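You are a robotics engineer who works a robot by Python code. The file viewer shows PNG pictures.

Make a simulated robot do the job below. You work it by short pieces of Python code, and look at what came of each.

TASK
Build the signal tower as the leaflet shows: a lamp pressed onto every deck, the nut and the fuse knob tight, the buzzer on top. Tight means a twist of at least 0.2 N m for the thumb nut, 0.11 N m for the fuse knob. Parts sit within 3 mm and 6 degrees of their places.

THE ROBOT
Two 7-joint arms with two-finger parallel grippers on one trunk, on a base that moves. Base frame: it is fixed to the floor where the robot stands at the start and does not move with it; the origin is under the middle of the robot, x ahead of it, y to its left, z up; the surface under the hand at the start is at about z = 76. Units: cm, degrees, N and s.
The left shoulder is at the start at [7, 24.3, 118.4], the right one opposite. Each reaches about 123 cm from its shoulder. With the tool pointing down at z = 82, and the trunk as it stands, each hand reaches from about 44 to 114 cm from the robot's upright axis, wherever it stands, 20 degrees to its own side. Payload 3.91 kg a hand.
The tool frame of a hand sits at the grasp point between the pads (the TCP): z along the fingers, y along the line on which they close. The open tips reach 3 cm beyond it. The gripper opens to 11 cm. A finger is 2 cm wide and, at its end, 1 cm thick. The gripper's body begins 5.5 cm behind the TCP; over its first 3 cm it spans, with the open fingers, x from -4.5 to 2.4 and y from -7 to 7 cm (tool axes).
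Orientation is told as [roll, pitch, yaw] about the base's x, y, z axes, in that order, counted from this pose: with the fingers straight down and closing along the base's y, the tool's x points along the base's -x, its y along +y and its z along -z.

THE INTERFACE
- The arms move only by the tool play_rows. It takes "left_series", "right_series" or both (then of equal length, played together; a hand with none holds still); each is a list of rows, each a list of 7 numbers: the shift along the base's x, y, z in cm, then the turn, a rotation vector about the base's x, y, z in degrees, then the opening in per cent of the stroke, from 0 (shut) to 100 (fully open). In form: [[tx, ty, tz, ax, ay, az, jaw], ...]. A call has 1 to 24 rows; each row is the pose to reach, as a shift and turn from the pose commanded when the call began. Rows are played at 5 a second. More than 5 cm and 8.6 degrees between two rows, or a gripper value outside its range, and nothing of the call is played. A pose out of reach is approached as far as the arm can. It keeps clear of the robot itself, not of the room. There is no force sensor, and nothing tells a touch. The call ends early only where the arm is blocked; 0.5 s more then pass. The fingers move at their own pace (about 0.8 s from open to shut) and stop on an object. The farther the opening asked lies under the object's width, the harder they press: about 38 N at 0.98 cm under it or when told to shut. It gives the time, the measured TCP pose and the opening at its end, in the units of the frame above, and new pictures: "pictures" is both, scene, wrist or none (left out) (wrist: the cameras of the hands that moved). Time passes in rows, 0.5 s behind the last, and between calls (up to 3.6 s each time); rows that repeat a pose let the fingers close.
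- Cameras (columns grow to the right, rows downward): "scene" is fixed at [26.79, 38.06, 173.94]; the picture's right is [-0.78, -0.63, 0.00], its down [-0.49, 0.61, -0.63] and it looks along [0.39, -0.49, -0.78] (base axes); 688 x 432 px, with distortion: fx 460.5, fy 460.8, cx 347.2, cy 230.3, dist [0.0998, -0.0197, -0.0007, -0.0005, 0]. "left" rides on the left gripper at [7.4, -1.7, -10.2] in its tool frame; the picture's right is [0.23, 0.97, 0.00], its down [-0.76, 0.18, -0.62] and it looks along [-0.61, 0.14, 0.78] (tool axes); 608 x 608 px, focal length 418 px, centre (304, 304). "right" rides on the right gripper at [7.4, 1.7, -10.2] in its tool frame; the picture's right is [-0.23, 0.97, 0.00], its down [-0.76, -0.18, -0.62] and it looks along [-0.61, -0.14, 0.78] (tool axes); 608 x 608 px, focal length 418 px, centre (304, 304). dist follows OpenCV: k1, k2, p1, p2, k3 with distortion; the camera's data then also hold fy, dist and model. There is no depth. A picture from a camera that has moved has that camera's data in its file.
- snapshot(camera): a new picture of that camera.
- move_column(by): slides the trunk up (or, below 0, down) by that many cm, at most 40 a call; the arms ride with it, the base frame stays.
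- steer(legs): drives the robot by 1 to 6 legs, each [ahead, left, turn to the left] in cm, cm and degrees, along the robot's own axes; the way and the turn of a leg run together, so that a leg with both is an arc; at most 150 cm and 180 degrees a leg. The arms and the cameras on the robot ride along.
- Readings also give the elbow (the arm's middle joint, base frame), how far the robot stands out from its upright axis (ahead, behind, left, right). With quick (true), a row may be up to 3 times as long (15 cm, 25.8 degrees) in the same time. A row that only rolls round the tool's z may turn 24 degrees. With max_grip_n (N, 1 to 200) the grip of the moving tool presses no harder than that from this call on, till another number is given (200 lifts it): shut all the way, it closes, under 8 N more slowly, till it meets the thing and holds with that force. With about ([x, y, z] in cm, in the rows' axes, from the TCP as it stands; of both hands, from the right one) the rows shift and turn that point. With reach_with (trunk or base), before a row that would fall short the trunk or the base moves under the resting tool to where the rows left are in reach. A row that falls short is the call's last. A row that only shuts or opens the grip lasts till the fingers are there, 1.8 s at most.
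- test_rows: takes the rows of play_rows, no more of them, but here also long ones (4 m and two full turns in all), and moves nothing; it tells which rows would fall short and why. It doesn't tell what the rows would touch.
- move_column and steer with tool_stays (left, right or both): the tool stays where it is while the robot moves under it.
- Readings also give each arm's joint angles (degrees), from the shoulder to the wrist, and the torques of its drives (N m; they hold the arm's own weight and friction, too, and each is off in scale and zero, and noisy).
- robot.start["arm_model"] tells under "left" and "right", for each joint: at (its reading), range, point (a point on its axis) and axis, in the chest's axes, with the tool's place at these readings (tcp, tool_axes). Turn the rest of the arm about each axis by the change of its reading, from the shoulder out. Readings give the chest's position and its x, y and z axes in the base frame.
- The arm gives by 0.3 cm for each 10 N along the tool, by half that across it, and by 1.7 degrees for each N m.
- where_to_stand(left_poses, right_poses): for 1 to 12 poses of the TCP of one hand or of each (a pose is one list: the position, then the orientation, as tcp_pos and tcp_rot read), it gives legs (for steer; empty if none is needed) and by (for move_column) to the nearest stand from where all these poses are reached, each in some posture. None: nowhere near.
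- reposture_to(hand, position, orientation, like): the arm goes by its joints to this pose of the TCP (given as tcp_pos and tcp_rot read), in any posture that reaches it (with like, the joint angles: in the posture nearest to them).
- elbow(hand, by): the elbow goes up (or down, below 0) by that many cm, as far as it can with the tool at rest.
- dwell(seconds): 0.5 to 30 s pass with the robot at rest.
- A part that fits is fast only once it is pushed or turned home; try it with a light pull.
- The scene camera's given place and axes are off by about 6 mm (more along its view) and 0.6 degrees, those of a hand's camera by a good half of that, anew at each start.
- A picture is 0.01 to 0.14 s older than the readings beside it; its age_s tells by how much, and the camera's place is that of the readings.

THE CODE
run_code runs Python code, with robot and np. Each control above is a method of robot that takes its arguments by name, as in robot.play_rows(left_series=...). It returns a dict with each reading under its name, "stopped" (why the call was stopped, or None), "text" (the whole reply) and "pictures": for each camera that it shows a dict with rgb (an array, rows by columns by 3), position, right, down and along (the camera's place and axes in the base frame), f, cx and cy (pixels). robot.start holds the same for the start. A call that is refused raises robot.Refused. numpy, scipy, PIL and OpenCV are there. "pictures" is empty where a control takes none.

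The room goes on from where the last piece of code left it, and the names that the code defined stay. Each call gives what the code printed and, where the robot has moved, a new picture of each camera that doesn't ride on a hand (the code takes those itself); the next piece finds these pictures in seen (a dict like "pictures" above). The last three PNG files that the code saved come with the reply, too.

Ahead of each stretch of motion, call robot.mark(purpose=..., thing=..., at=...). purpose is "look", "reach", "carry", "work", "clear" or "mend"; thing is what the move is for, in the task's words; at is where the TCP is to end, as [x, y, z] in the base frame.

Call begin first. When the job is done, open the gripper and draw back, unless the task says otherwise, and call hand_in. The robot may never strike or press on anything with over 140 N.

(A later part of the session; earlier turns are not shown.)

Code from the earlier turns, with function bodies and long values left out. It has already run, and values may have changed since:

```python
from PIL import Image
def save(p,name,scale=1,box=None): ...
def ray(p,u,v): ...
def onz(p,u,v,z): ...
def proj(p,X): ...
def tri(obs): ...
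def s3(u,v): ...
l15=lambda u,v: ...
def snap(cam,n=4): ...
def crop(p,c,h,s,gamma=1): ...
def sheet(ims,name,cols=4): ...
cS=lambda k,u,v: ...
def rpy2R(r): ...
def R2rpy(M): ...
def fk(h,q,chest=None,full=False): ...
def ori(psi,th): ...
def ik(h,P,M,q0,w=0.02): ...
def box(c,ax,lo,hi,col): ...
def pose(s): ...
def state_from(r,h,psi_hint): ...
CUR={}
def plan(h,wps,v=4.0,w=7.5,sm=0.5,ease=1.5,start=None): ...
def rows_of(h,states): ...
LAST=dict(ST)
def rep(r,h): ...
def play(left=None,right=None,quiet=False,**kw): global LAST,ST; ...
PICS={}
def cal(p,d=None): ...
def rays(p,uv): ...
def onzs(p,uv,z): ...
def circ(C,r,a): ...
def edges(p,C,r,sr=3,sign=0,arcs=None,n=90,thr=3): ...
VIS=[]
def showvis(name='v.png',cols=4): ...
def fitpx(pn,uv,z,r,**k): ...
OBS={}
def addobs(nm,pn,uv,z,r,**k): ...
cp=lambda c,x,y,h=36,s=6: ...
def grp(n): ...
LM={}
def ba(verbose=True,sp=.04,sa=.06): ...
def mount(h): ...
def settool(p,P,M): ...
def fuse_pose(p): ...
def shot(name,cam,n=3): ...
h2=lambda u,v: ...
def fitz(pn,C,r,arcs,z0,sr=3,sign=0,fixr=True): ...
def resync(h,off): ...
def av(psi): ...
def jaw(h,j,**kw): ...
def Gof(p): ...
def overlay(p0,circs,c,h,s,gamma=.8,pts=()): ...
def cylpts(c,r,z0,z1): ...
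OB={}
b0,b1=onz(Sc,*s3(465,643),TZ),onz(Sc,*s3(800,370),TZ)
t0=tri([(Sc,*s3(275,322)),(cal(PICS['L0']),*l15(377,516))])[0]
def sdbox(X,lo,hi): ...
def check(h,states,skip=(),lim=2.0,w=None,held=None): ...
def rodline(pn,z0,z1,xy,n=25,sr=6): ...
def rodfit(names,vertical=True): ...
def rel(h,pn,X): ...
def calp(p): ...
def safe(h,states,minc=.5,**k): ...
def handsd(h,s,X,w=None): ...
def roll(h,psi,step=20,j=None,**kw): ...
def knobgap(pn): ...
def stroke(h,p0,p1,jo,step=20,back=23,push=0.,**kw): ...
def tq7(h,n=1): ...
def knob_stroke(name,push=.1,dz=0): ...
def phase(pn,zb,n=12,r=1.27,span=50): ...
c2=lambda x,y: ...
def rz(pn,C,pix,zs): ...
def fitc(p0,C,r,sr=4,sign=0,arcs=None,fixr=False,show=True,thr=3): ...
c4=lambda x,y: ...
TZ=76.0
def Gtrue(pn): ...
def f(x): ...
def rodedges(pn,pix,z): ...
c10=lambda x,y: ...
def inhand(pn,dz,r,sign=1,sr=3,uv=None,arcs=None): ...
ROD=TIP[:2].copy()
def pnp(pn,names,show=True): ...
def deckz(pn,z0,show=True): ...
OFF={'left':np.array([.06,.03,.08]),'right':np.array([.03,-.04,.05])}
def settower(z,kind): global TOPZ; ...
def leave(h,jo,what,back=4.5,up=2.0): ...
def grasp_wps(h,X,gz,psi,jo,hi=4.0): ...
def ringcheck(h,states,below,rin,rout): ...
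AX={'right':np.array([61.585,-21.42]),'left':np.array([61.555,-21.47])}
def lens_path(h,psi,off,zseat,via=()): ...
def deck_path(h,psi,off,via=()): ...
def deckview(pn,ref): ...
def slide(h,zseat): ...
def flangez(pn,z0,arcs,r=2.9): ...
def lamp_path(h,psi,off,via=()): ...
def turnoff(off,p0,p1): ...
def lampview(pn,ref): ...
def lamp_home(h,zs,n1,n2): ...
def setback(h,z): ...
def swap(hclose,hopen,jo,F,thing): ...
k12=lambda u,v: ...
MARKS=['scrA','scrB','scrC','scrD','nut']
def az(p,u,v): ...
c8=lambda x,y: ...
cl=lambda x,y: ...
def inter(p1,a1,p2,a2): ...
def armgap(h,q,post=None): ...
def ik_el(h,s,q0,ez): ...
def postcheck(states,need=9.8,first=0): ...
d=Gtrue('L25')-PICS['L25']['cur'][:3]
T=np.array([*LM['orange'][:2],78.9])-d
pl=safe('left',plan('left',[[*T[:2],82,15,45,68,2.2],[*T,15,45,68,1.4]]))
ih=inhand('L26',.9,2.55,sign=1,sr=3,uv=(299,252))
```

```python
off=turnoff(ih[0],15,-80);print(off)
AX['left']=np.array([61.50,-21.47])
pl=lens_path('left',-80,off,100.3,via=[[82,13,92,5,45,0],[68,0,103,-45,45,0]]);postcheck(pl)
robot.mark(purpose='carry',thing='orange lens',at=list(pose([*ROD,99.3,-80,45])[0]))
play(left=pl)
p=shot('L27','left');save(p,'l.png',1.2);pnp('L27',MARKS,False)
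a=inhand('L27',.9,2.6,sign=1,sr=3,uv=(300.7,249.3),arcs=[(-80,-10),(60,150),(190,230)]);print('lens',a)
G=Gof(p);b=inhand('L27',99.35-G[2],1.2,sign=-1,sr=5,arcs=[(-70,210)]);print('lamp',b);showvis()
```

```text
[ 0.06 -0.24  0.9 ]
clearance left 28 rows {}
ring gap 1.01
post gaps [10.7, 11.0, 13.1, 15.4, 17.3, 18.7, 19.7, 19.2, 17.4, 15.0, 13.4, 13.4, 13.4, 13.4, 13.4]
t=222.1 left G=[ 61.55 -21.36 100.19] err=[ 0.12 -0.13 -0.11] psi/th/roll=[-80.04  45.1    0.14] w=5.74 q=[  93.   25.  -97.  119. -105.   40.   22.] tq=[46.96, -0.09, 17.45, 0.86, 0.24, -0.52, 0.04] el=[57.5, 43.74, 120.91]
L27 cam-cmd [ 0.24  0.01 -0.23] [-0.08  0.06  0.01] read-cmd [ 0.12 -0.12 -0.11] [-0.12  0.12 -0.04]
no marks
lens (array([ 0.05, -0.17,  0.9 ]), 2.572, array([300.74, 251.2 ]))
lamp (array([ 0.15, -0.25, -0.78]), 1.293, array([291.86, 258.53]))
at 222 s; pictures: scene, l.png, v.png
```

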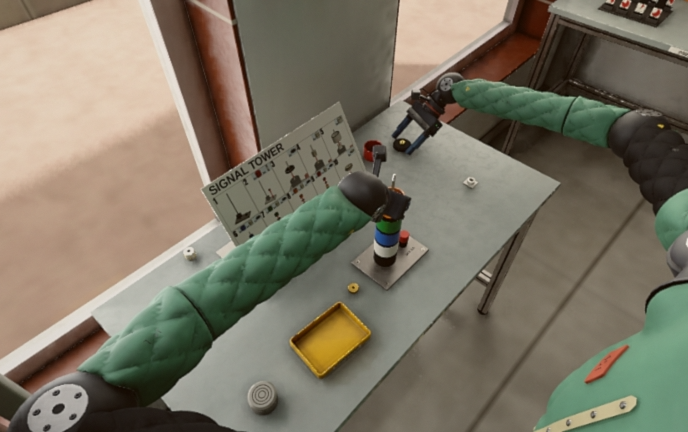

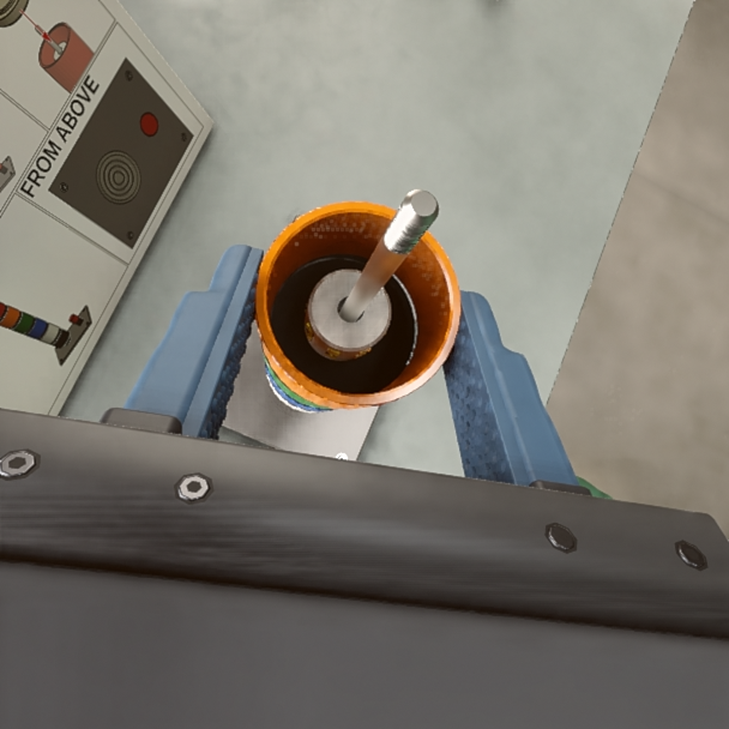

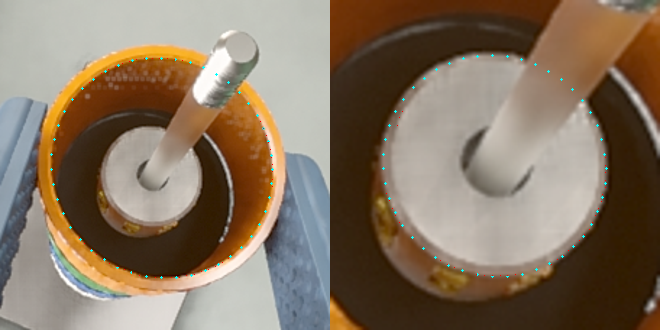

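```python
Ct,r,c=fitpx('L27',k12(424,204),107.34,.2,sr=2.5);print(Ct-G,r,c)
ss=inhand('L27',96.68-G[2],2.5,sign=0,sr=4,arcs=[(-200,-120)]);print('spigot',ss)
showvis()
for dz in (-.2,-.1,0,.1): print(dz,onz(cal(p),*c,107.34+dz)-G, onz(cal(p),*b[2],99.35+dz)-G)
```

```text
[ 0.1  -0.25  7.21] 0.2061868797976838 [353.37 169.01]
spigot (array([ 0.18, -0.2 , -3.45]), 2.819, array([282.32, 272.32]))
-0.2 [ 0.07 -0.35  7.01] [ 0.14 -0.3  -0.98]
-0.1 [ 0.09 -0.3   7.11] [ 0.14 -0.28 -0.88]
0 [ 0.1  -0.25  7.21] [ 0.15 -0.25 -0.78]
0.1 [ 0.11 -0.2   7.31] [ 0.16 -0.23 -0.68]
at 222 s; pictures: v.png
```

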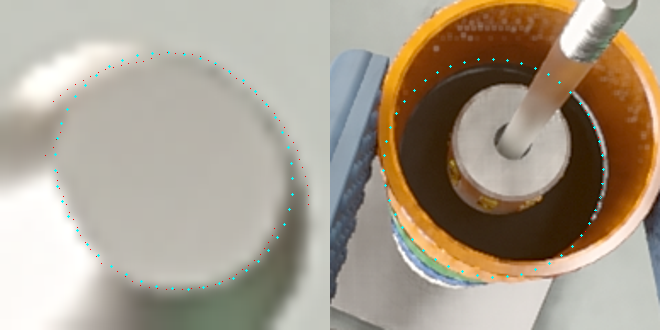

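```python
AX['left']=np.array([61.555,-21.48]);OFF['left']=np.array([.06,.0,-.14])
T=np.array([61.51,-21.27])
play(left=plan('left',[[*T,100.1,-80,45,0,.4],[*T,99.28,-80,45,0,.5]],sm=.2,ease=.7))
p=shot('L28','left');G=Gof(p)
print(inhand('L28',.9,2.6,sign=1,sr=3,uv=(300.7,249.3),arcs=[(-80,-10),(60,150),(190,230)]),inhand('L28',99.35-G[2],1.2,sign=-1,sr=5,arcs=[(-70,210)]))
showvis();crop(shot('S10','scene'),(388,225),36,8,.8).save('a.png')
```

```text
t=223.0 left G=[ 61.53 -21.23  99.35] err=[0.02 0.04 0.07] psi/th/roll=[-79.9  45.3   0. ] w=5.74 q=[  93.   25.  -97.  119. -107.   40.   22.] tq=[43.76, -0.37, 15.41, 1.63, 0.21, -0.19, 0.2] el=[57.42, 43.63, 120.24]
L28 cam-cmd [0.19 0.02 0.03] [-0.27 -0.09 -0.02] read-cmd [0.02 0.05 0.07] [-0.3  -0.05  0.1 ]
(array([ 0.05, -0.17,  0.9 ]), 2.574, array([300.65, 251.17])) (array([ 0.01, -0.19,  0.02]), 1.248, array([298.04, 256.77]))
at 223 s; pictures: scene, v.png, a.png
```

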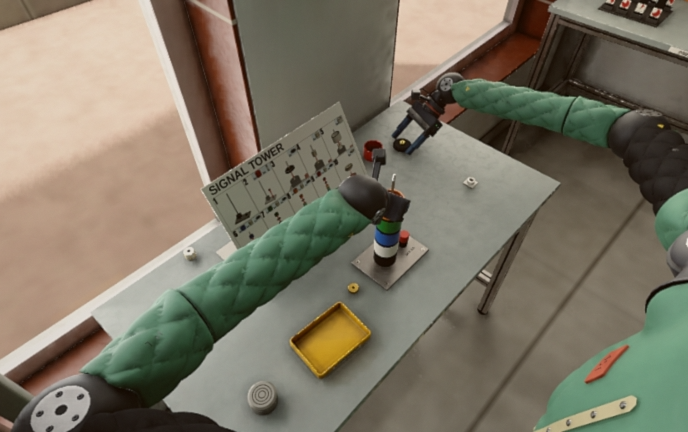

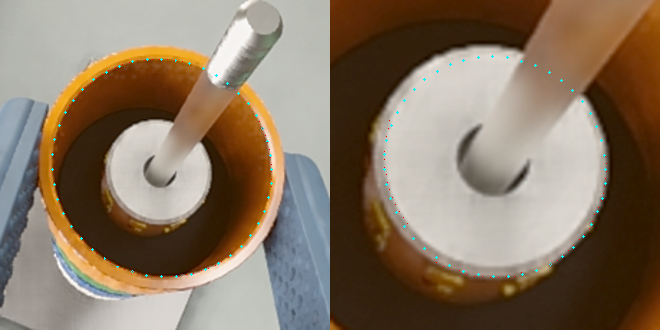

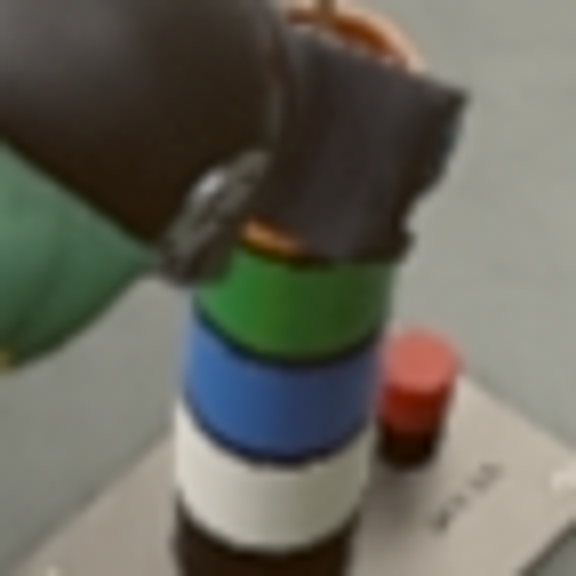

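```python
settower(100.25,'lens')
swap('right','left',68,20,'deck')
shot('R48','right');ihr=inhand('R48',.42,.345);print(ihr);VIS.clear()
LA=LM['lampA'];g=CUR['left'];w=[*(g[:3]-5.5*av(-80)+[0,0,.8]),-80,45,68,3]
pl=plan('left',[w,[70,4,98,-45,45,55],[86,12.5,90,-22,45,45],[*(LA-1.0*av(-22))[:2],83.7,-22,45,40]])
check('left',pl,lim=4);postcheck(pl)
print(robot.test_rows(left_series=rows_of('left',pl))['text'])
pr=deck_path('right',80,turnoff(ihr[0],65,80),via=[[70,-46,98,74,45,0]])
```

```text
t=224.6 left G=[ 61.53 -21.29  99.2 ] err=[ 0.02 -0.02 -0.08] psi/th/roll=[-79.87  45.2    0.07] w=7.51 q=[  92.   25.  -97.  119. -107.   40.   22.] tq=[46.23, 0.24, 16.08, 0.84, -0.13, -0.58, 0.03] el=[57.68, 43.75, 119.96]
t=224.6 right G=[ 83.45 -61.44  77.49] err=[ 0.13 -0.12  0.01] psi/th/roll=[65.31 45.3  -0.21] w=5.44 q=[ 45.  64. -51.  70. -61.  66. -78.] tq=[33.62, 30.2, 17.6, 3.96, 0.48, -0.16, -0.11] el=[26.91, -71.62, 101.44]
R48 cam-cmd [-0.07 -0.03 -0.01] [0.26 0.15 0.43] read-cmd [ 0.14 -0.13  0.01] [0.36 0.07 0.31]
(array([0.01, 0.03, 0.42]), 0.353, array([306.17, 249.46]))
clearance left 18 rows {('tower', 'finger'): (0.83, 0), ('rod', 'finger'): (3.39, 0), ('rod', 'body'): (3.86, 0), ('leaflet', 'body'): (2.43, 15), ('lampA', 'finger'): (3.87, 17)}
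post gaps [13.6, 15.7, 17.9, 19.3, 18.6, 15.9, 13.2, 10.8, 9.9, 10.0]
every row is in reach
clearance right 23 rows {}
ring gap 0.69
at 225 s; pictures: scene
```

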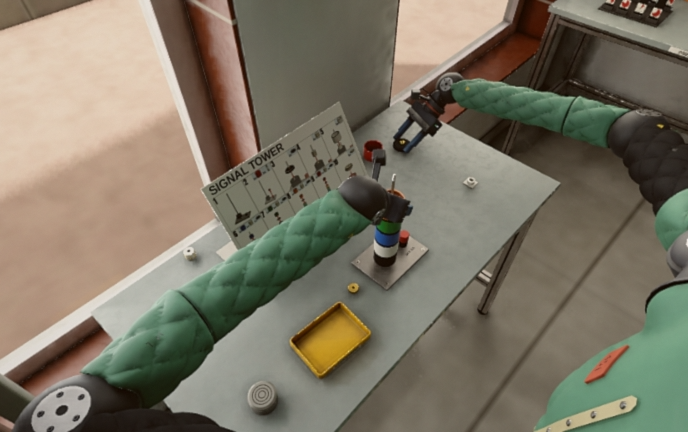

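```python
Lc=cal(PICS['L24'])
for t in (0,.3,.6): 
    X=b0+(t0-b0)*t;print(X,proj(Lc,X)*1.5)
robot.mark(purpose='carry',thing='deck',at=list(pose([*ROD,101.5,80,45])[0]))
play(left=pl,right=pr);print('gap',armgap('left',LAST['left_joint angles']))
shot('R49','right');deckview('R49','R48');save(shot('L29','left'),'l.png',1.3)
```

```text
[78.96  4.16 75.8 ] [[634.55 394.45]]
[83.13  3.9  84.  ] [[656.72 267.52]]
[87.3   3.64 92.19] [[703.9   -2.69]]
t=229.6 left G=[100.37   8.11  83.56] err=[ 0.05 -0.08 -0.14] psi/th/roll=[-22.31  45.2    0.21] w=4.4 q=[  81.   33.  -98.   85. -130.   41.   50.] tq=[55.72, 0.97, 19.08, 1.43, -0.2, -0.44, 0.1] el=[53.75, 50.89, 110.97]
t=229.6 right G=[ 61.71 -21.54 108.4 ] err=[ 0.13 -0.08  0.  ] psi/th/roll=[80.13 45.3  -0.42] w=5.44 q=[ 60.  68. -48. 128. -72.  66. -26.] tq=[28.12, 15.42, 16.81, 0.63, 0.28, -0.59, -0.18] el=[28.16, -73.28, 109.06]
gap 10.1
R49 cam-cmd [-0.04 -0.05  0.26] [0.37 0.27 0.05] read-cmd [ 0.15 -0.09 -0.  ] [0.37 0.36 0.13]
hole (array([0.  , 0.05, 0.37]), 0.351, array([306.19, 249.36])) shift px [ 0.02 -0.1 ]
L29 cam-cmd [ 0.26  0.05 -0.23] [-0.1  -0.06 -0.14] read-cmd [ 0.05 -0.07 -0.14] [-0.27 -0.11 -0.31]
at 230 s; pictures: scene, a.png, l.png
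```

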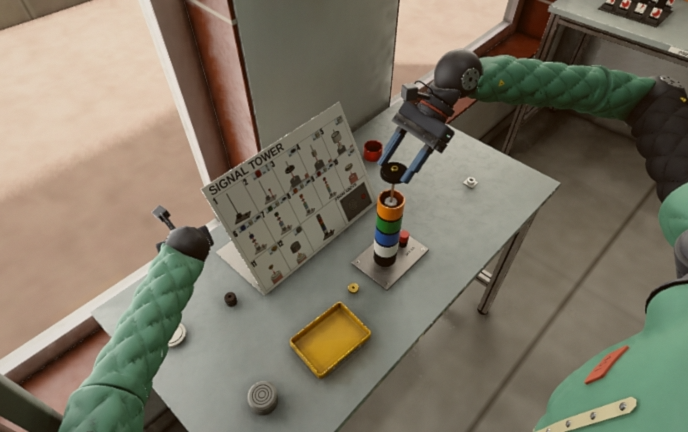

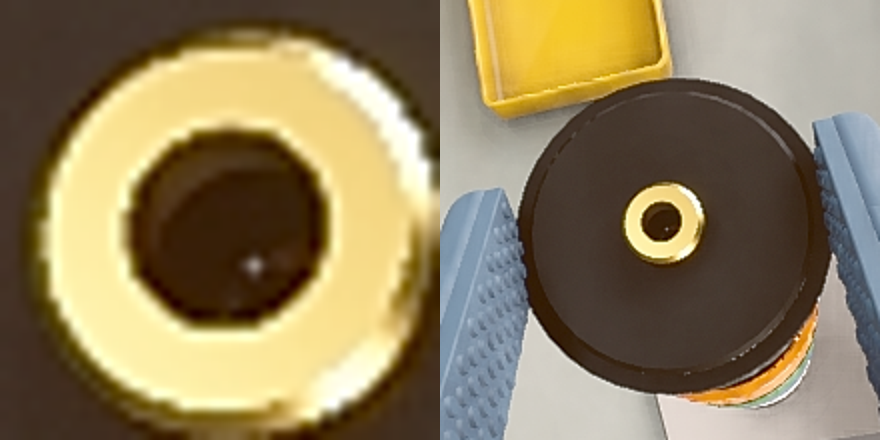

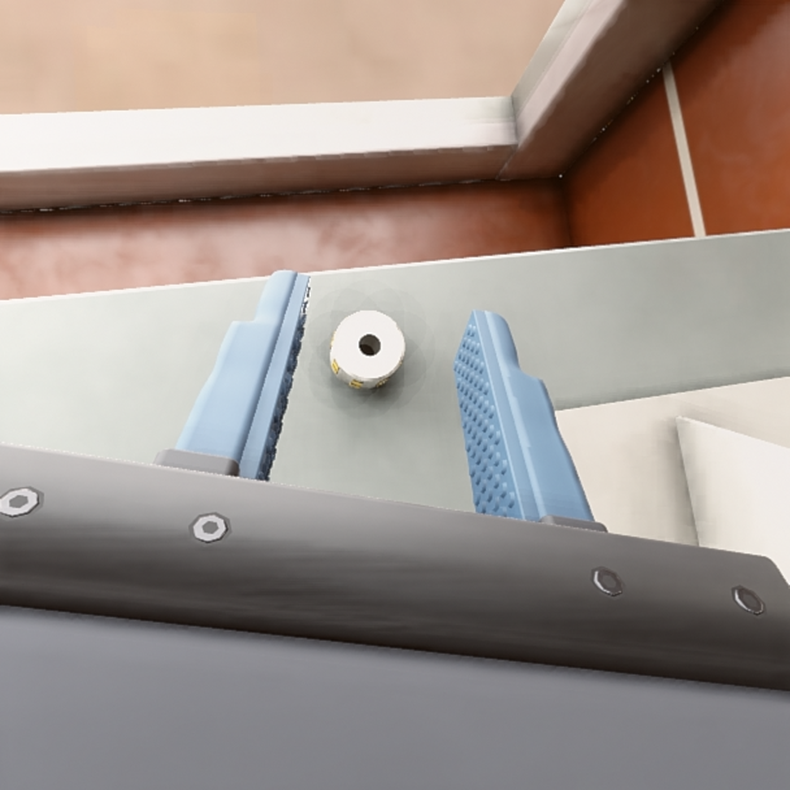

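```python
def boost(p,c,h,s,g):
    return crop(np.clip(p['rgb'].astype(float)*g,0,255).astype(np.uint8),c,h,s,.7)
sheet([boost(PICS[k],(306.5,c),14,18,2.5) for k,c in(('R44',253.3),('R49',249.4),('R48',249.4))],'a.png',3)
addobs('lampA','L29',(369/1.3,345/1.3),78.72,.41,sr=2,sign=1);VIS.clear()
```

```text
lampA L29 [101.27   7.85  78.72] 0.389 [284.14 265.11]
at 230 s; pictures: a.png
```

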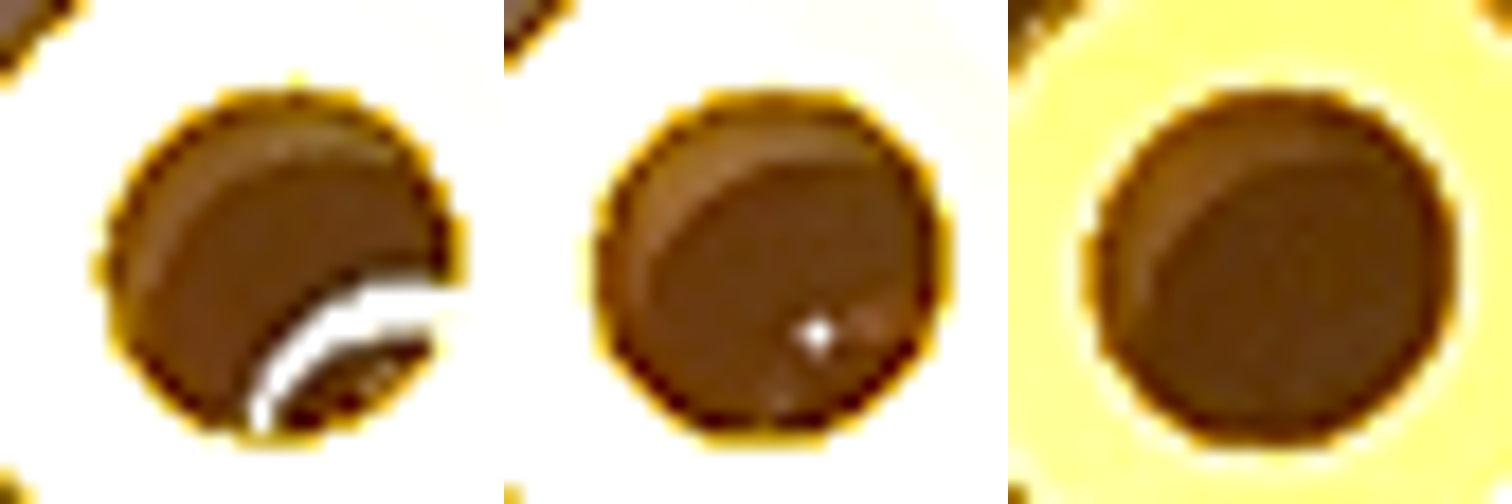

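```python
Lp=onz(cal(PICS['L29']),*OBS[('lampA','L29')],78.72);T=rel('left','L29',[*Lp[:2],77.97]);print(T);T[2]=78.13
pl=safe('left',plan('left',[[*T[:2],80.7,-22,45,36,2],[*T,-22,45,34,1.2]]),skip=('lampA',));postcheck(pl,need=9.6);del OB['lampA']
g=CUR['right'];Tq=g[:2]+[-.015,.03]
pr=safe('right',plan('right',[[*Tq,106.8,80,45,0,.7],[*Tq,102.8,80,45,0,2.0],[*Tq,101.45,80,45,0,.6]],sm=.4),w=5.5,skip=('tower',))
play(left=pl,right=pr)
shot('R50','right');deckview('R50','R48')
swap('left','right',68,30,'lamp')
shot('L30','left');ihl=inhand('L30',.73,.41);print(ihl);VIS.clear();p=shot('R51','right')
print('deck 5 flange',flangez('R51',100.9,[(20,85),(135,200)]));save(p,'r.png',1)
```

```text
[101.11   7.87  78.16]
clearance left 6 rows {}
post gaps [10.0, 10.4, 10.6, 10.7]
clearance right 9 rows {}
t=231.6 left G=[101.18   7.86  77.92] err=[ 0.07 -0.   -0.21] psi/th/roll=[-22.17  45.     0.07] w=3.81 q=[  78.   31.  -98.   81. -133.   38.   50.] tq=[56.07, 1.32, 17.45, 2.28, -0.11, -0.48, -0.08] el=[54.0, 49.07, 107.95]
t=231.6 right G=[ 61.61 -21.49 101.69] err=[ 0.04 -0.07  0.24] psi/th/roll=[80.14 45.1  -0.14] w=5.44 q=[ 55.  69. -51. 128. -76.  61. -29.] tq=[28.34, 18.01, 16.96, 2.27, 0.15, -0.57, -0.06] el=[26.51, -73.49, 107.48]
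R50 cam-cmd [0.01 0.01 0.22] [0.2  0.11 0.12] read-cmd [ 0.05 -0.07  0.24] [0.12 0.12 0.14]
hole (array([-0.  ,  0.06,  0.37]), 0.36, array([306.08, 249.32])) shift px [-0.09 -0.14]
t=232.7 left G=[101.09   7.86  78.01] err=[-0.02 -0.   -0.12] psi/th/roll=[-22.04  45.2    0.14] w=2.47 q=[  78.   31.  -98.   81. -133.   38.   50.] tq=[53.24, 1.0, 17.71, 2.38, -0.15, -0.53, 0.37] el=[53.65, 48.97, 107.57]
t=232.7 right G=[ 61.66 -21.52 101.62] err=[ 0.09 -0.1   0.17] psi/th/roll=[80.11 45.1  -0.21] w=7.44 q=[ 55.  69. -51. 128. -76.  61. -29.] tq=[27.54, 17.54, 16.94, 2.31, 0.24, -0.55, -0.1] el=[26.55, -73.51, 107.25]
L30 cam-cmd [ 0.18 -0.04 -0.22] [-0.25 -0.03 -0.19] read-cmd [-0.02  0.   -0.12] [-0.21 -0.13 -0.04]
(array([ 0.02, -0.01,  0.73]), 0.404, array([299.76, 256.97]))
R51 cam-cmd [-0.01  0.12  0.22] [0.25 0.17 0.12] read-cmd [ 0.1  -0.1   0.17] [0.14 0.19 0.11]
no marks
deck 5 flange [ 61.55 -21.38 100.92]
at 233 s; pictures: scene, a.png, r.png
```

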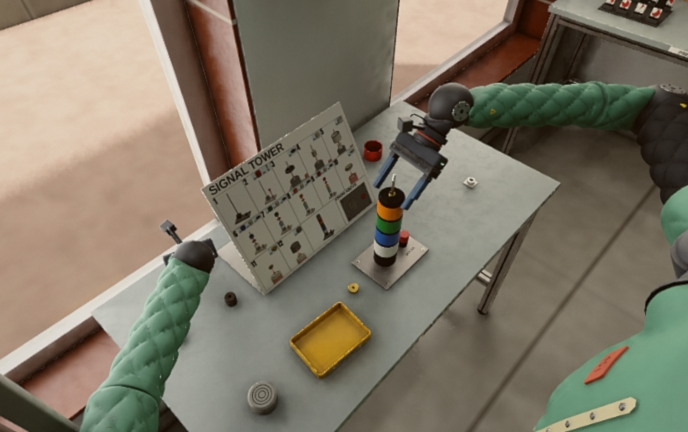

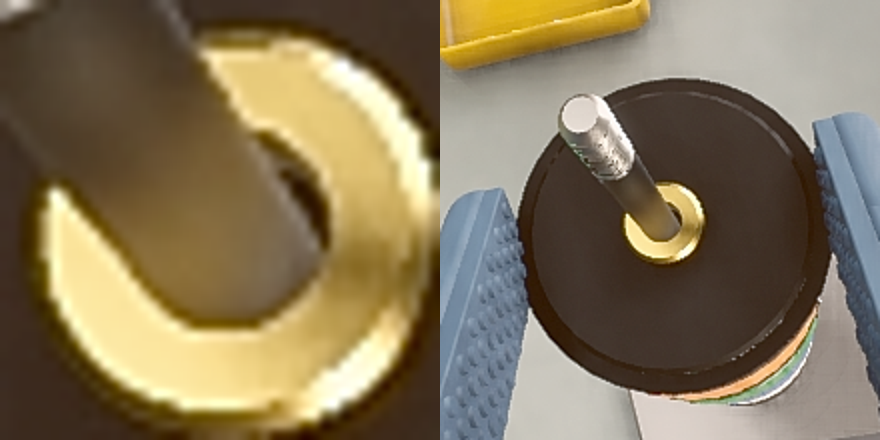

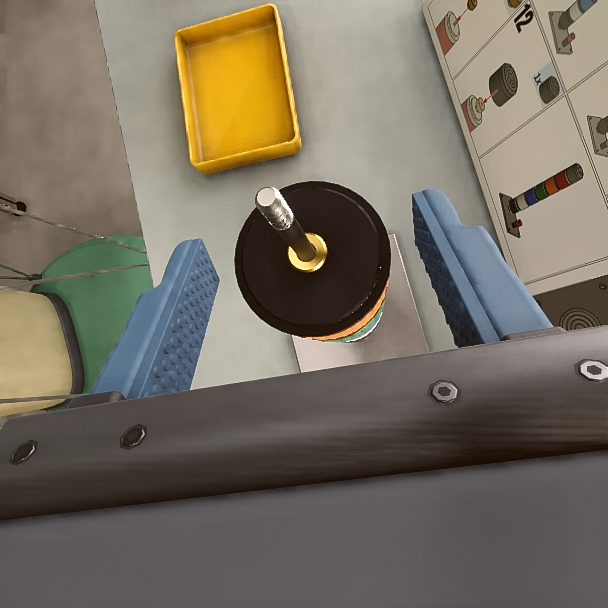

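```python
OB['tower']=np.vstack([cylpts(ROD,2.9,TZ,101.25),cylpts(ROD,.75,101.2,101.9)]);TOPZ=101.9
pl=lamp_path('left',-80,turnoff(ihl[0],-22,-80),via=[[86,12.5,91,-22,45,0],[70,3,101,-45,45,0]]);postcheck(pl,need=9.6)
g=CUR['right'];w=[*(g[:3]-5.5*av(80)+[0,0,.8]),80,45,68,3]
pr=plan('right',[w,[74,-49,94,68,45,70]]+grasp_wps('right',LM['red'],78.9,55,70,hi=4));safe('right',pr);del OB['red']
robot.mark(purpose='carry',thing='lamp',at=list(pose([*ROD,103.2,-80,45])[0]))
play(left=pl,right=pr)
shot('L31','left');lampview('L31','L30');save(shot('R52','right'),'r.png',1)
```

```text
clearance left 26 rows {('rod', 'finger'): (0.9, 23)}
ring gap 0.64
post gaps [10.5, 10.0, 10.7, 12.9, 15.5, 18.1, 19.5, 18.3, 16.3, 14.0, 13.3, 13.3, 13.3, 13.3]
clearance right 18 rows {('tower', 'finger'): (0.84, 0), ('red', 'finger'): (0.89, 17)}
t=240.2 left G=[ 61.52 -21.29 107.92] err=[-0.03  0.17 -0.18] psi/th/roll=[-79.9  44.9   0. ] w=2.47 q=[ 98.  25. -92. 119. -98.  44.  20.] tq=[47.75, -1.3, 17.29, -1.58, 0.12, -0.47, 0.0] el=[57.11, 43.99, 125.02]
t=240.2 right G=[ 88.14 -52.3   78.93] err=[ 0.1  -0.02  0.13] psi/th/roll=[55.31 45.1  -0.21] w=7.69 q=[ 47.  61. -52.  78. -71.  55. -58.] tq=[36.19, 26.86, 18.54, 5.17, 0.48, -0.29, -0.05] el=[29.54, -70.43, 100.3]
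L31 cam-cmd [ 0.23  0.02 -0.14] [ 0.03 -0.27  0.  ] read-cmd [-0.03  0.17 -0.17] [0.1  0.02 0.1 ]
hole (array([ 0.01, -0.02,  0.73]), 0.408, array([299.6 , 257.11])) shift px [-0.17  0.14]
R52 cam-cmd [0.02 0.   0.19] [0.25 0.08 0.5 ] read-cmd [ 0.11 -0.03  0.13] [0.2  0.12 0.31]
at 240 s; pictures: scene, a.png, r.png
```

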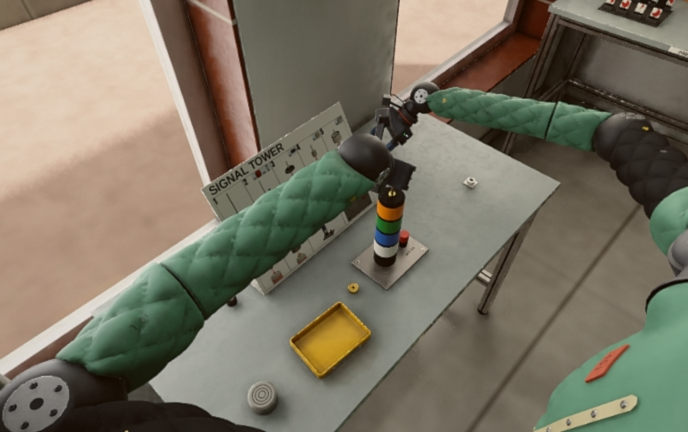

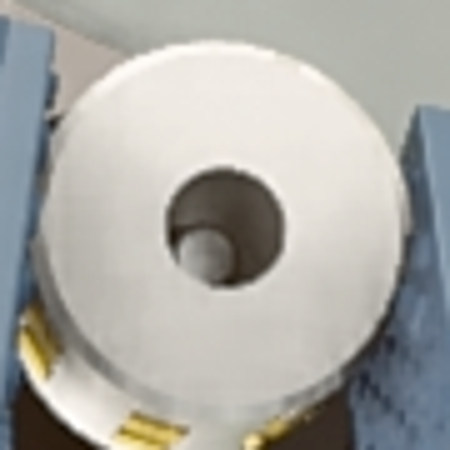

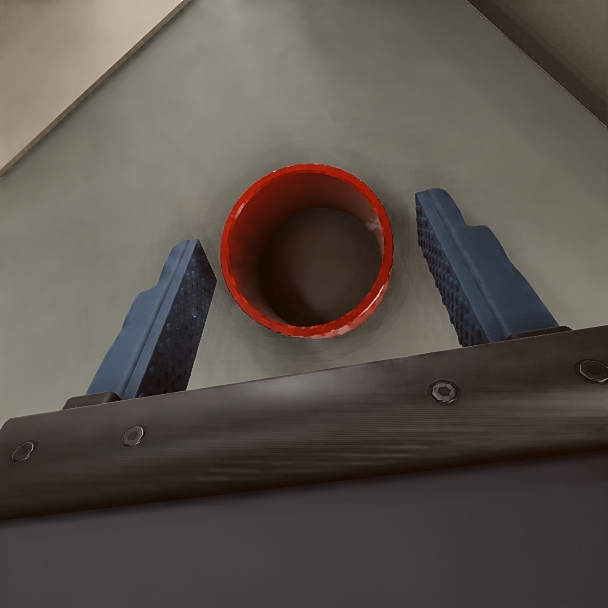

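```python
ok=lamp_home('left',103.33,'L32','L33');print(ok)
```

```text
clearance left 9 rows {('rod', 'finger'): (0.9, 0)}
t=242.0 left G=[ 61.54 -21.29 103.14] err=[-0.03  0.32  0.36] psi/th/roll=[-79.86  45.2   -0.14] w=2.47 q=[  95.   25.  -94.  119. -103.   42.   21.] tq=[36.39, -1.81, 8.12, 0.68, 0.75, 1.12, 0.07] el=[57.77, 43.64, 122.13]
L32 cam-cmd [0.02 0.21 0.46] [-0.06 -0.13  0.01] read-cmd [-0.04  0.33  0.36] [-0.17 -0.17  0.14]
no marks
pressed (-2.304, 0.017, 209.22, 343.86)
t=243.1 left G=[ 61.49 -21.48 103.68] err=[-0.06 -0.02 -0.2 ] psi/th/roll=[-79.93  45.2   -0.07] w=2.47 q=[  95.   25.  -94.  119. -102.   43.   21.] tq=[47.62, 0.7, 16.84, -2.3, -0.21, -0.11, 0.11] el=[57.72, 43.78, 122.32]
L33 cam-cmd [ 0.22  0.08 -0.19] [ 0.   -0.17  0.02] read-cmd [-0.06 -0.01 -0.2 ] [-0.18 -0.1   0.07]
no marks
pulled (-2.328, 0.024, 208.95, 343.73) front rim moved px -0.27000000000001023
True
at 243 s; pictures: scene, v.png
```

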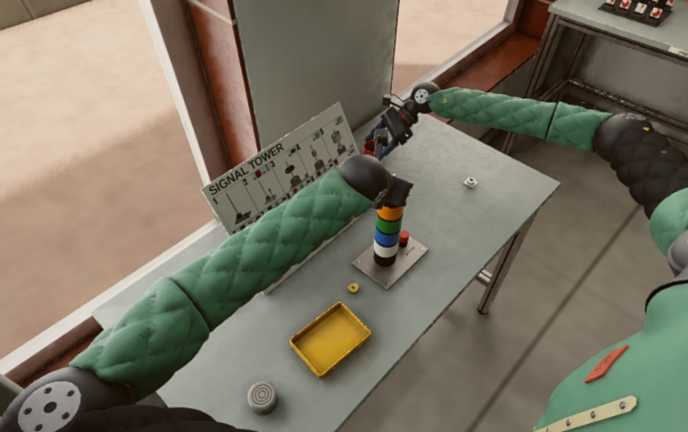

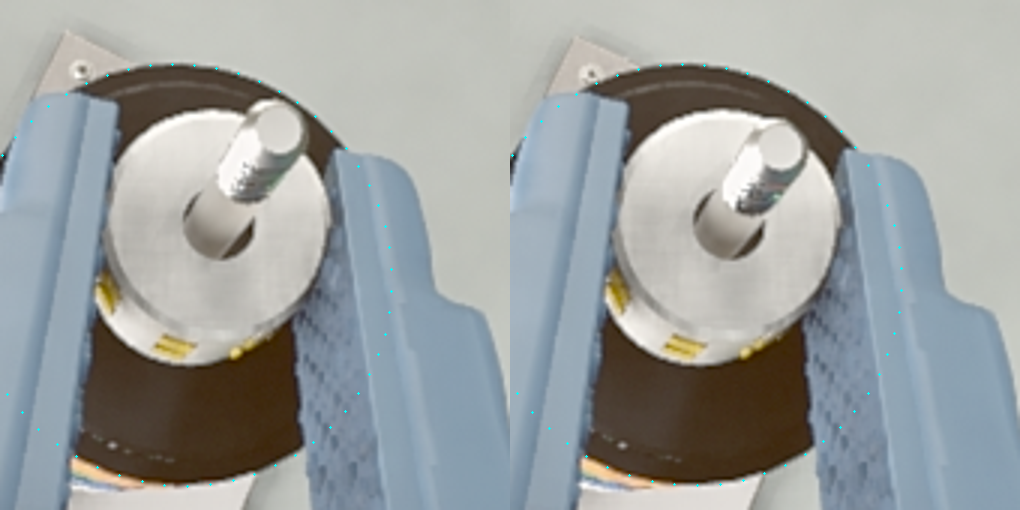

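```python
setback('left',103.25);settower(103.95,'lamp')
swap('right','left',42,15,'red lens')
shot('R53','right');ih=inhand('R53',.88,2.87,sign=0,arcs=[(15,95),(195,275)]);print(ih);showvis()
assert 5.5<LAST['right_width']<5.9 and np.linalg.norm(ih[0][:2])<.2 and abs(ih[1]-2.87)<.05
CP=LM['cap'];g=CUR['left'];w=[*(g[:3]-5*av(-80)+[0,0,1.0]),-80,45,45,3]
pl=plan('left',[w,[68,2,100,-45,45,60],[79,16,91,0,45,70],[*(CP-1.0*av(15))[:2],83.7,15,45,70]]);safe('left',pl,minc=.4);postcheck(pl)
print(robot.test_rows(left_series=rows_of('left',pl))['text'])
pr=lens_path('right',80,turnoff(ih[0],55,80),103.7,via=[[74,-47,96,68,45,0]])
robot.mark(purpose='carry',thing='red lens',at=list(pose(pr[-1])[0]))
play(left=pl,right=pr);print('gap',armgap('left',LAST['left_joint angles']))
p=shot('R54','right');save(p,'r.png',1.2);save(shot('L34','left'),'l.png',1.5)
```

```text
t=245.4 left G=[ 61.6  -21.4  103.13] err=[ 0.05  0.06 -0.12] psi/th/roll=[-80.1  44.9  -0. ] w=4.59 q=[  94.   25.  -94.  119. -102.   43.   21.] tq=[45.64, 0.51, 16.89, -0.69, -0.12, -0.75, 0.13] el=[57.54, 43.56, 121.96]
t=245.4 right G=[ 88.12 -52.28  78.87] err=[0.07 0.   0.07] psi/th/roll=[55.48 45.   -0.28] w=5.73 q=[ 47.  61. -52.  78. -71.  55. -58.] tq=[36.18, 27.37, 18.4, 5.63, 0.4, -0.36, -0.01] el=[29.63, -70.4, 100.72]
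R53 cam-cmd [0.01 0.   0.17] [0.25 0.13 0.56] read-cmd [ 0.09 -0.01  0.07] [0.16 0.23 0.48]
(array([0.01, 0.02, 0.88]), 2.89, array([304.01, 246.82]))
clearance left 18 rows {('tower', 'finger'): (0.69, 0), ('rod', 'finger'): (1.97, 0)}
post gaps [13.5, 15.7, 18.1, 19.9, 20.0, 19.2, 17.7, 15.5, 13.0, 12.6]
every row is in reach
clearance right 23 rows {}
ring gap 1.04
t=251.1 left G=[86.02 24.24 83.75] err=[-0.1   0.07  0.05] psi/th/roll=[14.85 45.   -0.35] w=7.69 q=[  78.   48.  -96.  108. -150.   73.   89.] tq=[45.08, 3.02, 16.92, 3.53, -0.51, 0.31, 0.01] el=[44.95, 61.79, 109.54]
t=251.1 right G=[ 61.73 -21.45 103.87] err=[ 0.15 -0.01  0.17] psi/th/roll=[79.94 45.1  -0.14] w=5.72 q=[ 57.  69. -51. 128. -75.  62. -28.] tq=[26.68, 16.94, 16.76, 1.19, 0.18, -0.56, -0.08] el=[27.02, -73.57, 108.18]
gap 13.6
R54 cam-cmd [ 0.13 -0.02  0.21] [ 0.18  0.06 -0.04] read-cmd [ 0.15 -0.02  0.17] [ 0.12  0.12 -0.06]
L34 cam-cmd [ 0.14  0.05 -0.08] [ 0.52 -0.15 -0.16] read-cmd [-0.1   0.06  0.05] [ 0.34  0.09 -0.15]
at 251 s; pictures: scene, v.png, r.png, l.png
```

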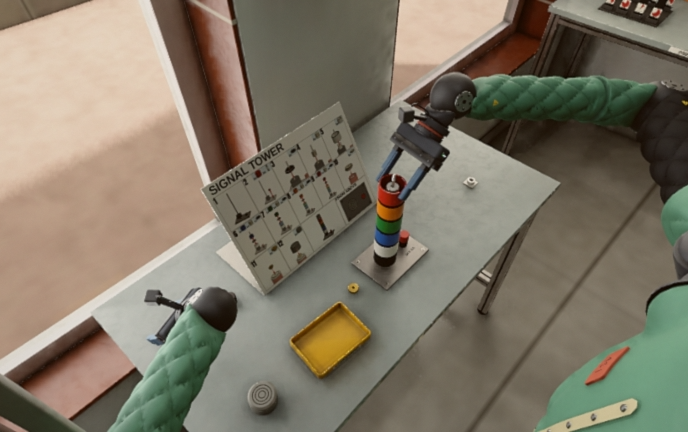

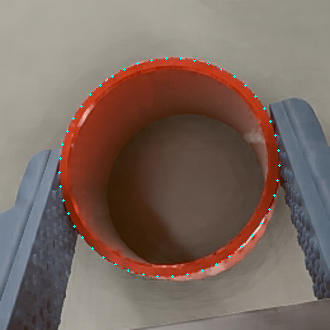

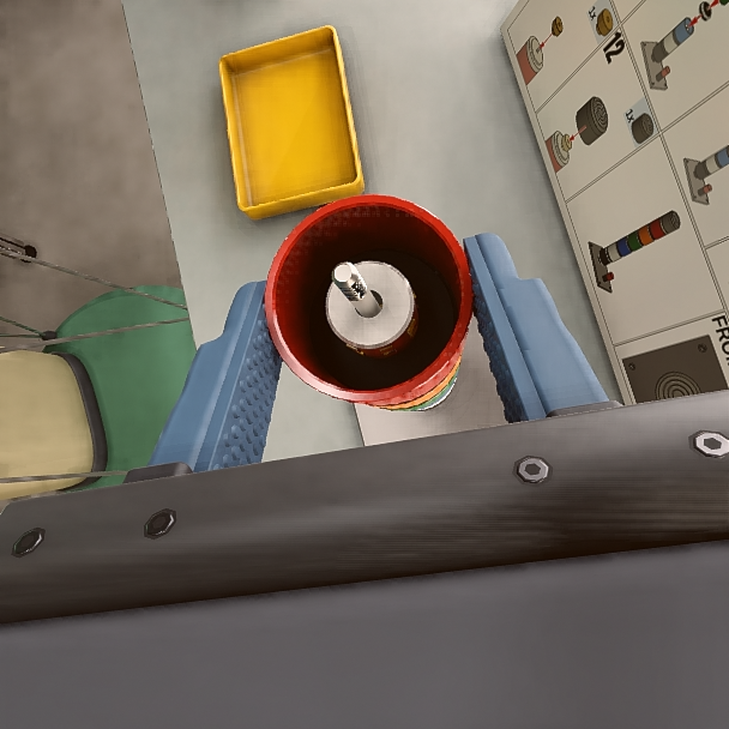

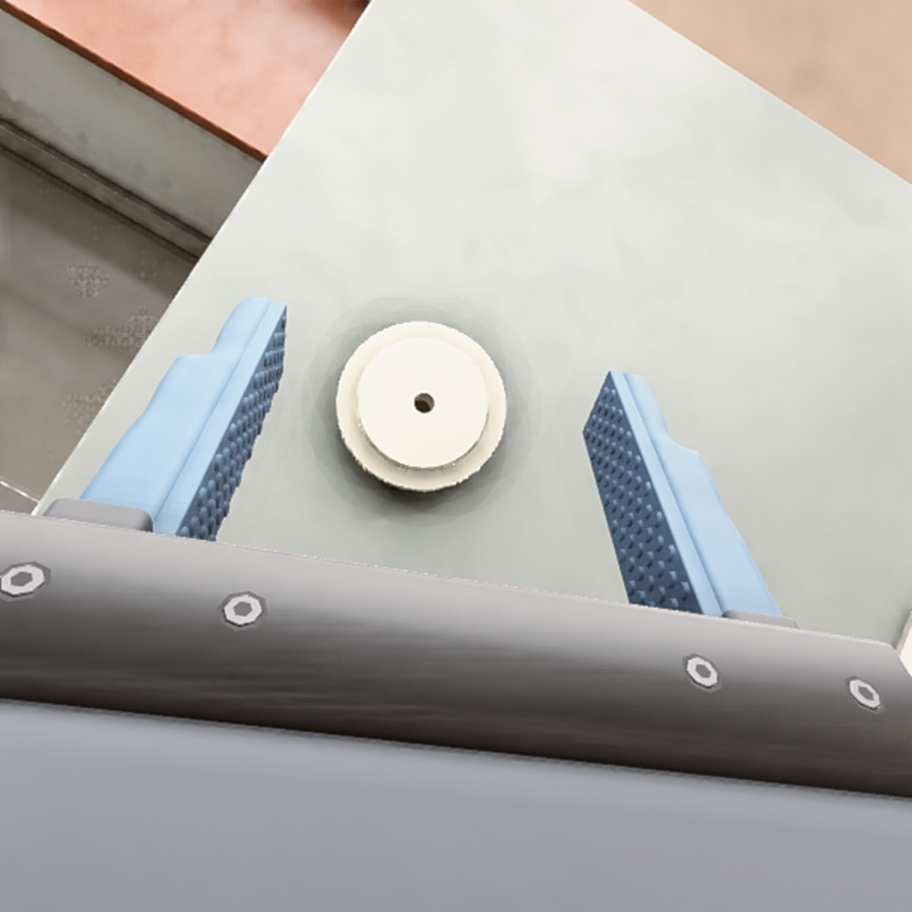

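```python
addobs('cap','L34',l15(424,403),77.49,.345,sr=2,sign=1)
print(fitpx('L34',l15(422,405),77.05,3.0,sr=4,sign=-1)[:2],fitpx('L34',l15(423,402),77.49,2.28,sr=3,sign=-1)[:2]);showvis()
ba(False,sp=.06,sa=.08);print(LM['cap'],Gtrue('L34')-PICS['L34']['cur'][:3])
def rot(im,a): return im.rotate(a,Image.BICUBIC)
sheet([rot(crop(PICS['L4'],h2(195,135),45,6,.7),-50),rot(crop(PICS['L2'],l15(235,150),65,4.15,.7),-35),rot(crop(PICS['R42'],k12(617,45),45,6,.6),60),rot(crop(PICS['R54'],k12(580,130),40,6.7,.6),60),crop(PICS['L19'],(445,335),45,6,.8),crop(PICS['L14'],(555,380),60,4.5,.8)],'a.png',3)
```

```text
cap L34 [87.1  24.49 77.49] 0.331 [282.35 268.12]
(array([87.12, 24.5 , 77.05]), 2.9174252202894726) (array([87.12, 24.53, 77.49]), 2.2000720842640984)
CAL {'left': array([ 0.18, -0.14, -0.49,  0.15,  0.16,  0.4 ]), 'right': array([-0.13,  0.09, -0.38, -0.13,  0.04, -0.1 ]), 'scene': array([0.04, 0.26, 0.84, 0.18, 0.33, 0.01])} sd [0.03 0.05 0.06 0.1  0.08 0.07 0.03 0.04 0.06 0.09 0.08 0.07] z [78.73 77.99 79.82] [0.06 0.09 0.08] finger [0.98 2.9  0.1 ]
[87.1  24.47 77.44] [ 0.02  0.05 -0.01]
at 251 s; pictures: v.png, a.png
```

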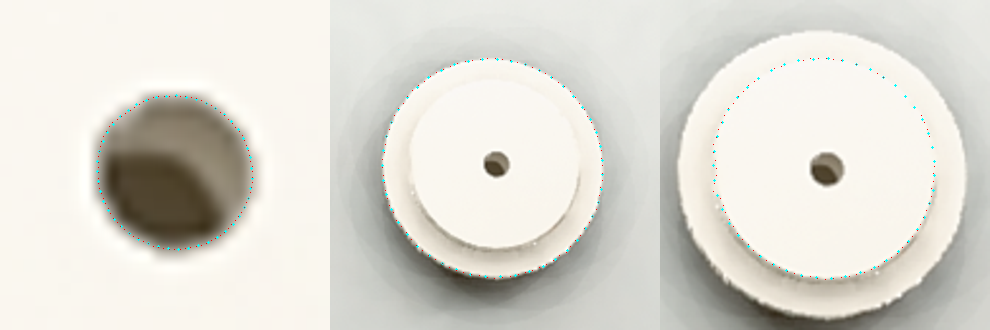

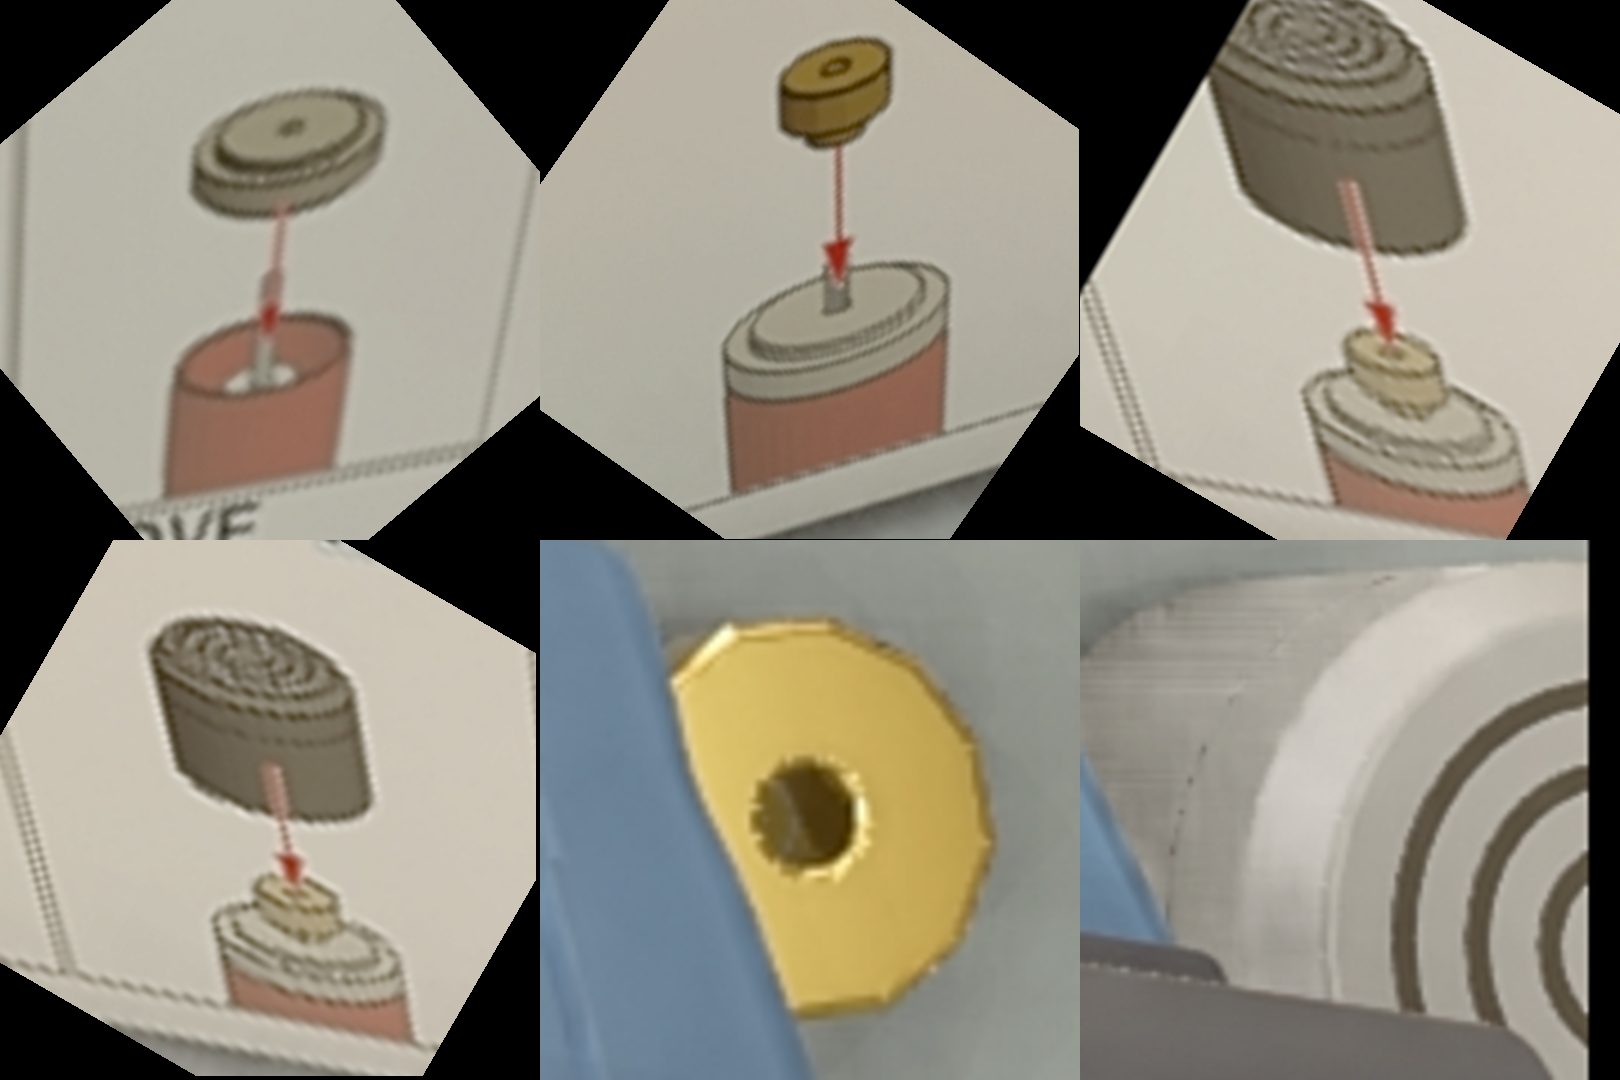

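```python
settower(104.8,'lens')
w=leave('right',68,'red lens',back=5.5,up=1.0)
pr=safe('right',plan('right',[w,[58.3,-40,107,80,85,68]],v=3))
print(robot.test_rows(right_series=rows_of('right',pr))['text'])
d=Gtrue('L34')-PICS['L34']['cur'][:3];T=np.array([*(LM['cap'][:2]-d[:2]),77.7])
pl=safe('left',plan('left',[[*T[:2],80,15,45,68,2.2],[*T,15,45,66,1.4]]),skip=('cap',));postcheck(pl);del OB['cap']
robot.mark(purpose='reach',thing='cap',at=list(pose(pl[-1])[0]))
play(left=pl,right=pr);jaw('left',0,max_grip_n=20)
p=shot('L35','left');ihl=inhand('L35',-.17,.345);print(ihl,inhand('L35',-.57,2.9,sign=-1,arcs=[(-40,70)]));showvis()
save(shot('R55','right'),'r.png',1.5)
```

```text
clearance right 10 rows {('tower', 'finger'): (0.86, 0)}
every row is in reach
clearance left 5 rows {}
post gaps [12.4, 12.0, 12.0, 12.0]
t=254.0 left G=[87.15 24.47 77.56] err=[ 0.07  0.05 -0.14] psi/th/roll=[14.91 44.9  -0.21] w=7.27 q=[  74.   46.  -97.  104. -153.   69.   91.] tq=[45.48, 5.23, 18.57, 3.03, -0.49, -0.04, 0.05] el=[45.54, 60.65, 106.94]
t=254.0 right G=[ 58.5  -40.07 107.11] err=[ 0.2  -0.07  0.11] psi/th/roll=[80.11 85.2   0.16] w=7.51 q=[  34.   94.  -47.  118.    0.   54. -103.] tq=[15.86, 34.22, 17.75, 1.09, 0.65, 0.36, -0.08] el=[8.39, -78.74, 120.62]
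t=255.3 left G=[87.14 24.5  77.6 ] err=[ 0.05  0.08 -0.1 ] psi/th/roll=[14.87 45.   -0.07] w=5.69 q=[  74.   46.  -97.  104. -153.   69.   91.] tq=[45.32, 6.26, 17.23, 2.86, -0.57, 0.32, 0.2] el=[45.29, 60.89, 107.16]
L35 cam-cmd [ 0.02  0.12 -0.08] [ 0.16  0.04 -0.08] read-cmd [ 0.05  0.08 -0.1 ] [ 0.07  0.02 -0.13]
(array([ 0.03,  0.01, -0.17]), 0.342, array([295.94, 262.  ])) (array([ 0.05,  0.01, -0.57]), 2.925, array([294.48, 263.61]))
R55 cam-cmd [ 0.02 -0.14  0.08] [ 0.15 -0.08  0.2 ] read-cmd [ 0.22 -0.05  0.09] [ 0.28 -0.14  0.1 ]
at 255 s; pictures: scene, v.png, r.png
```

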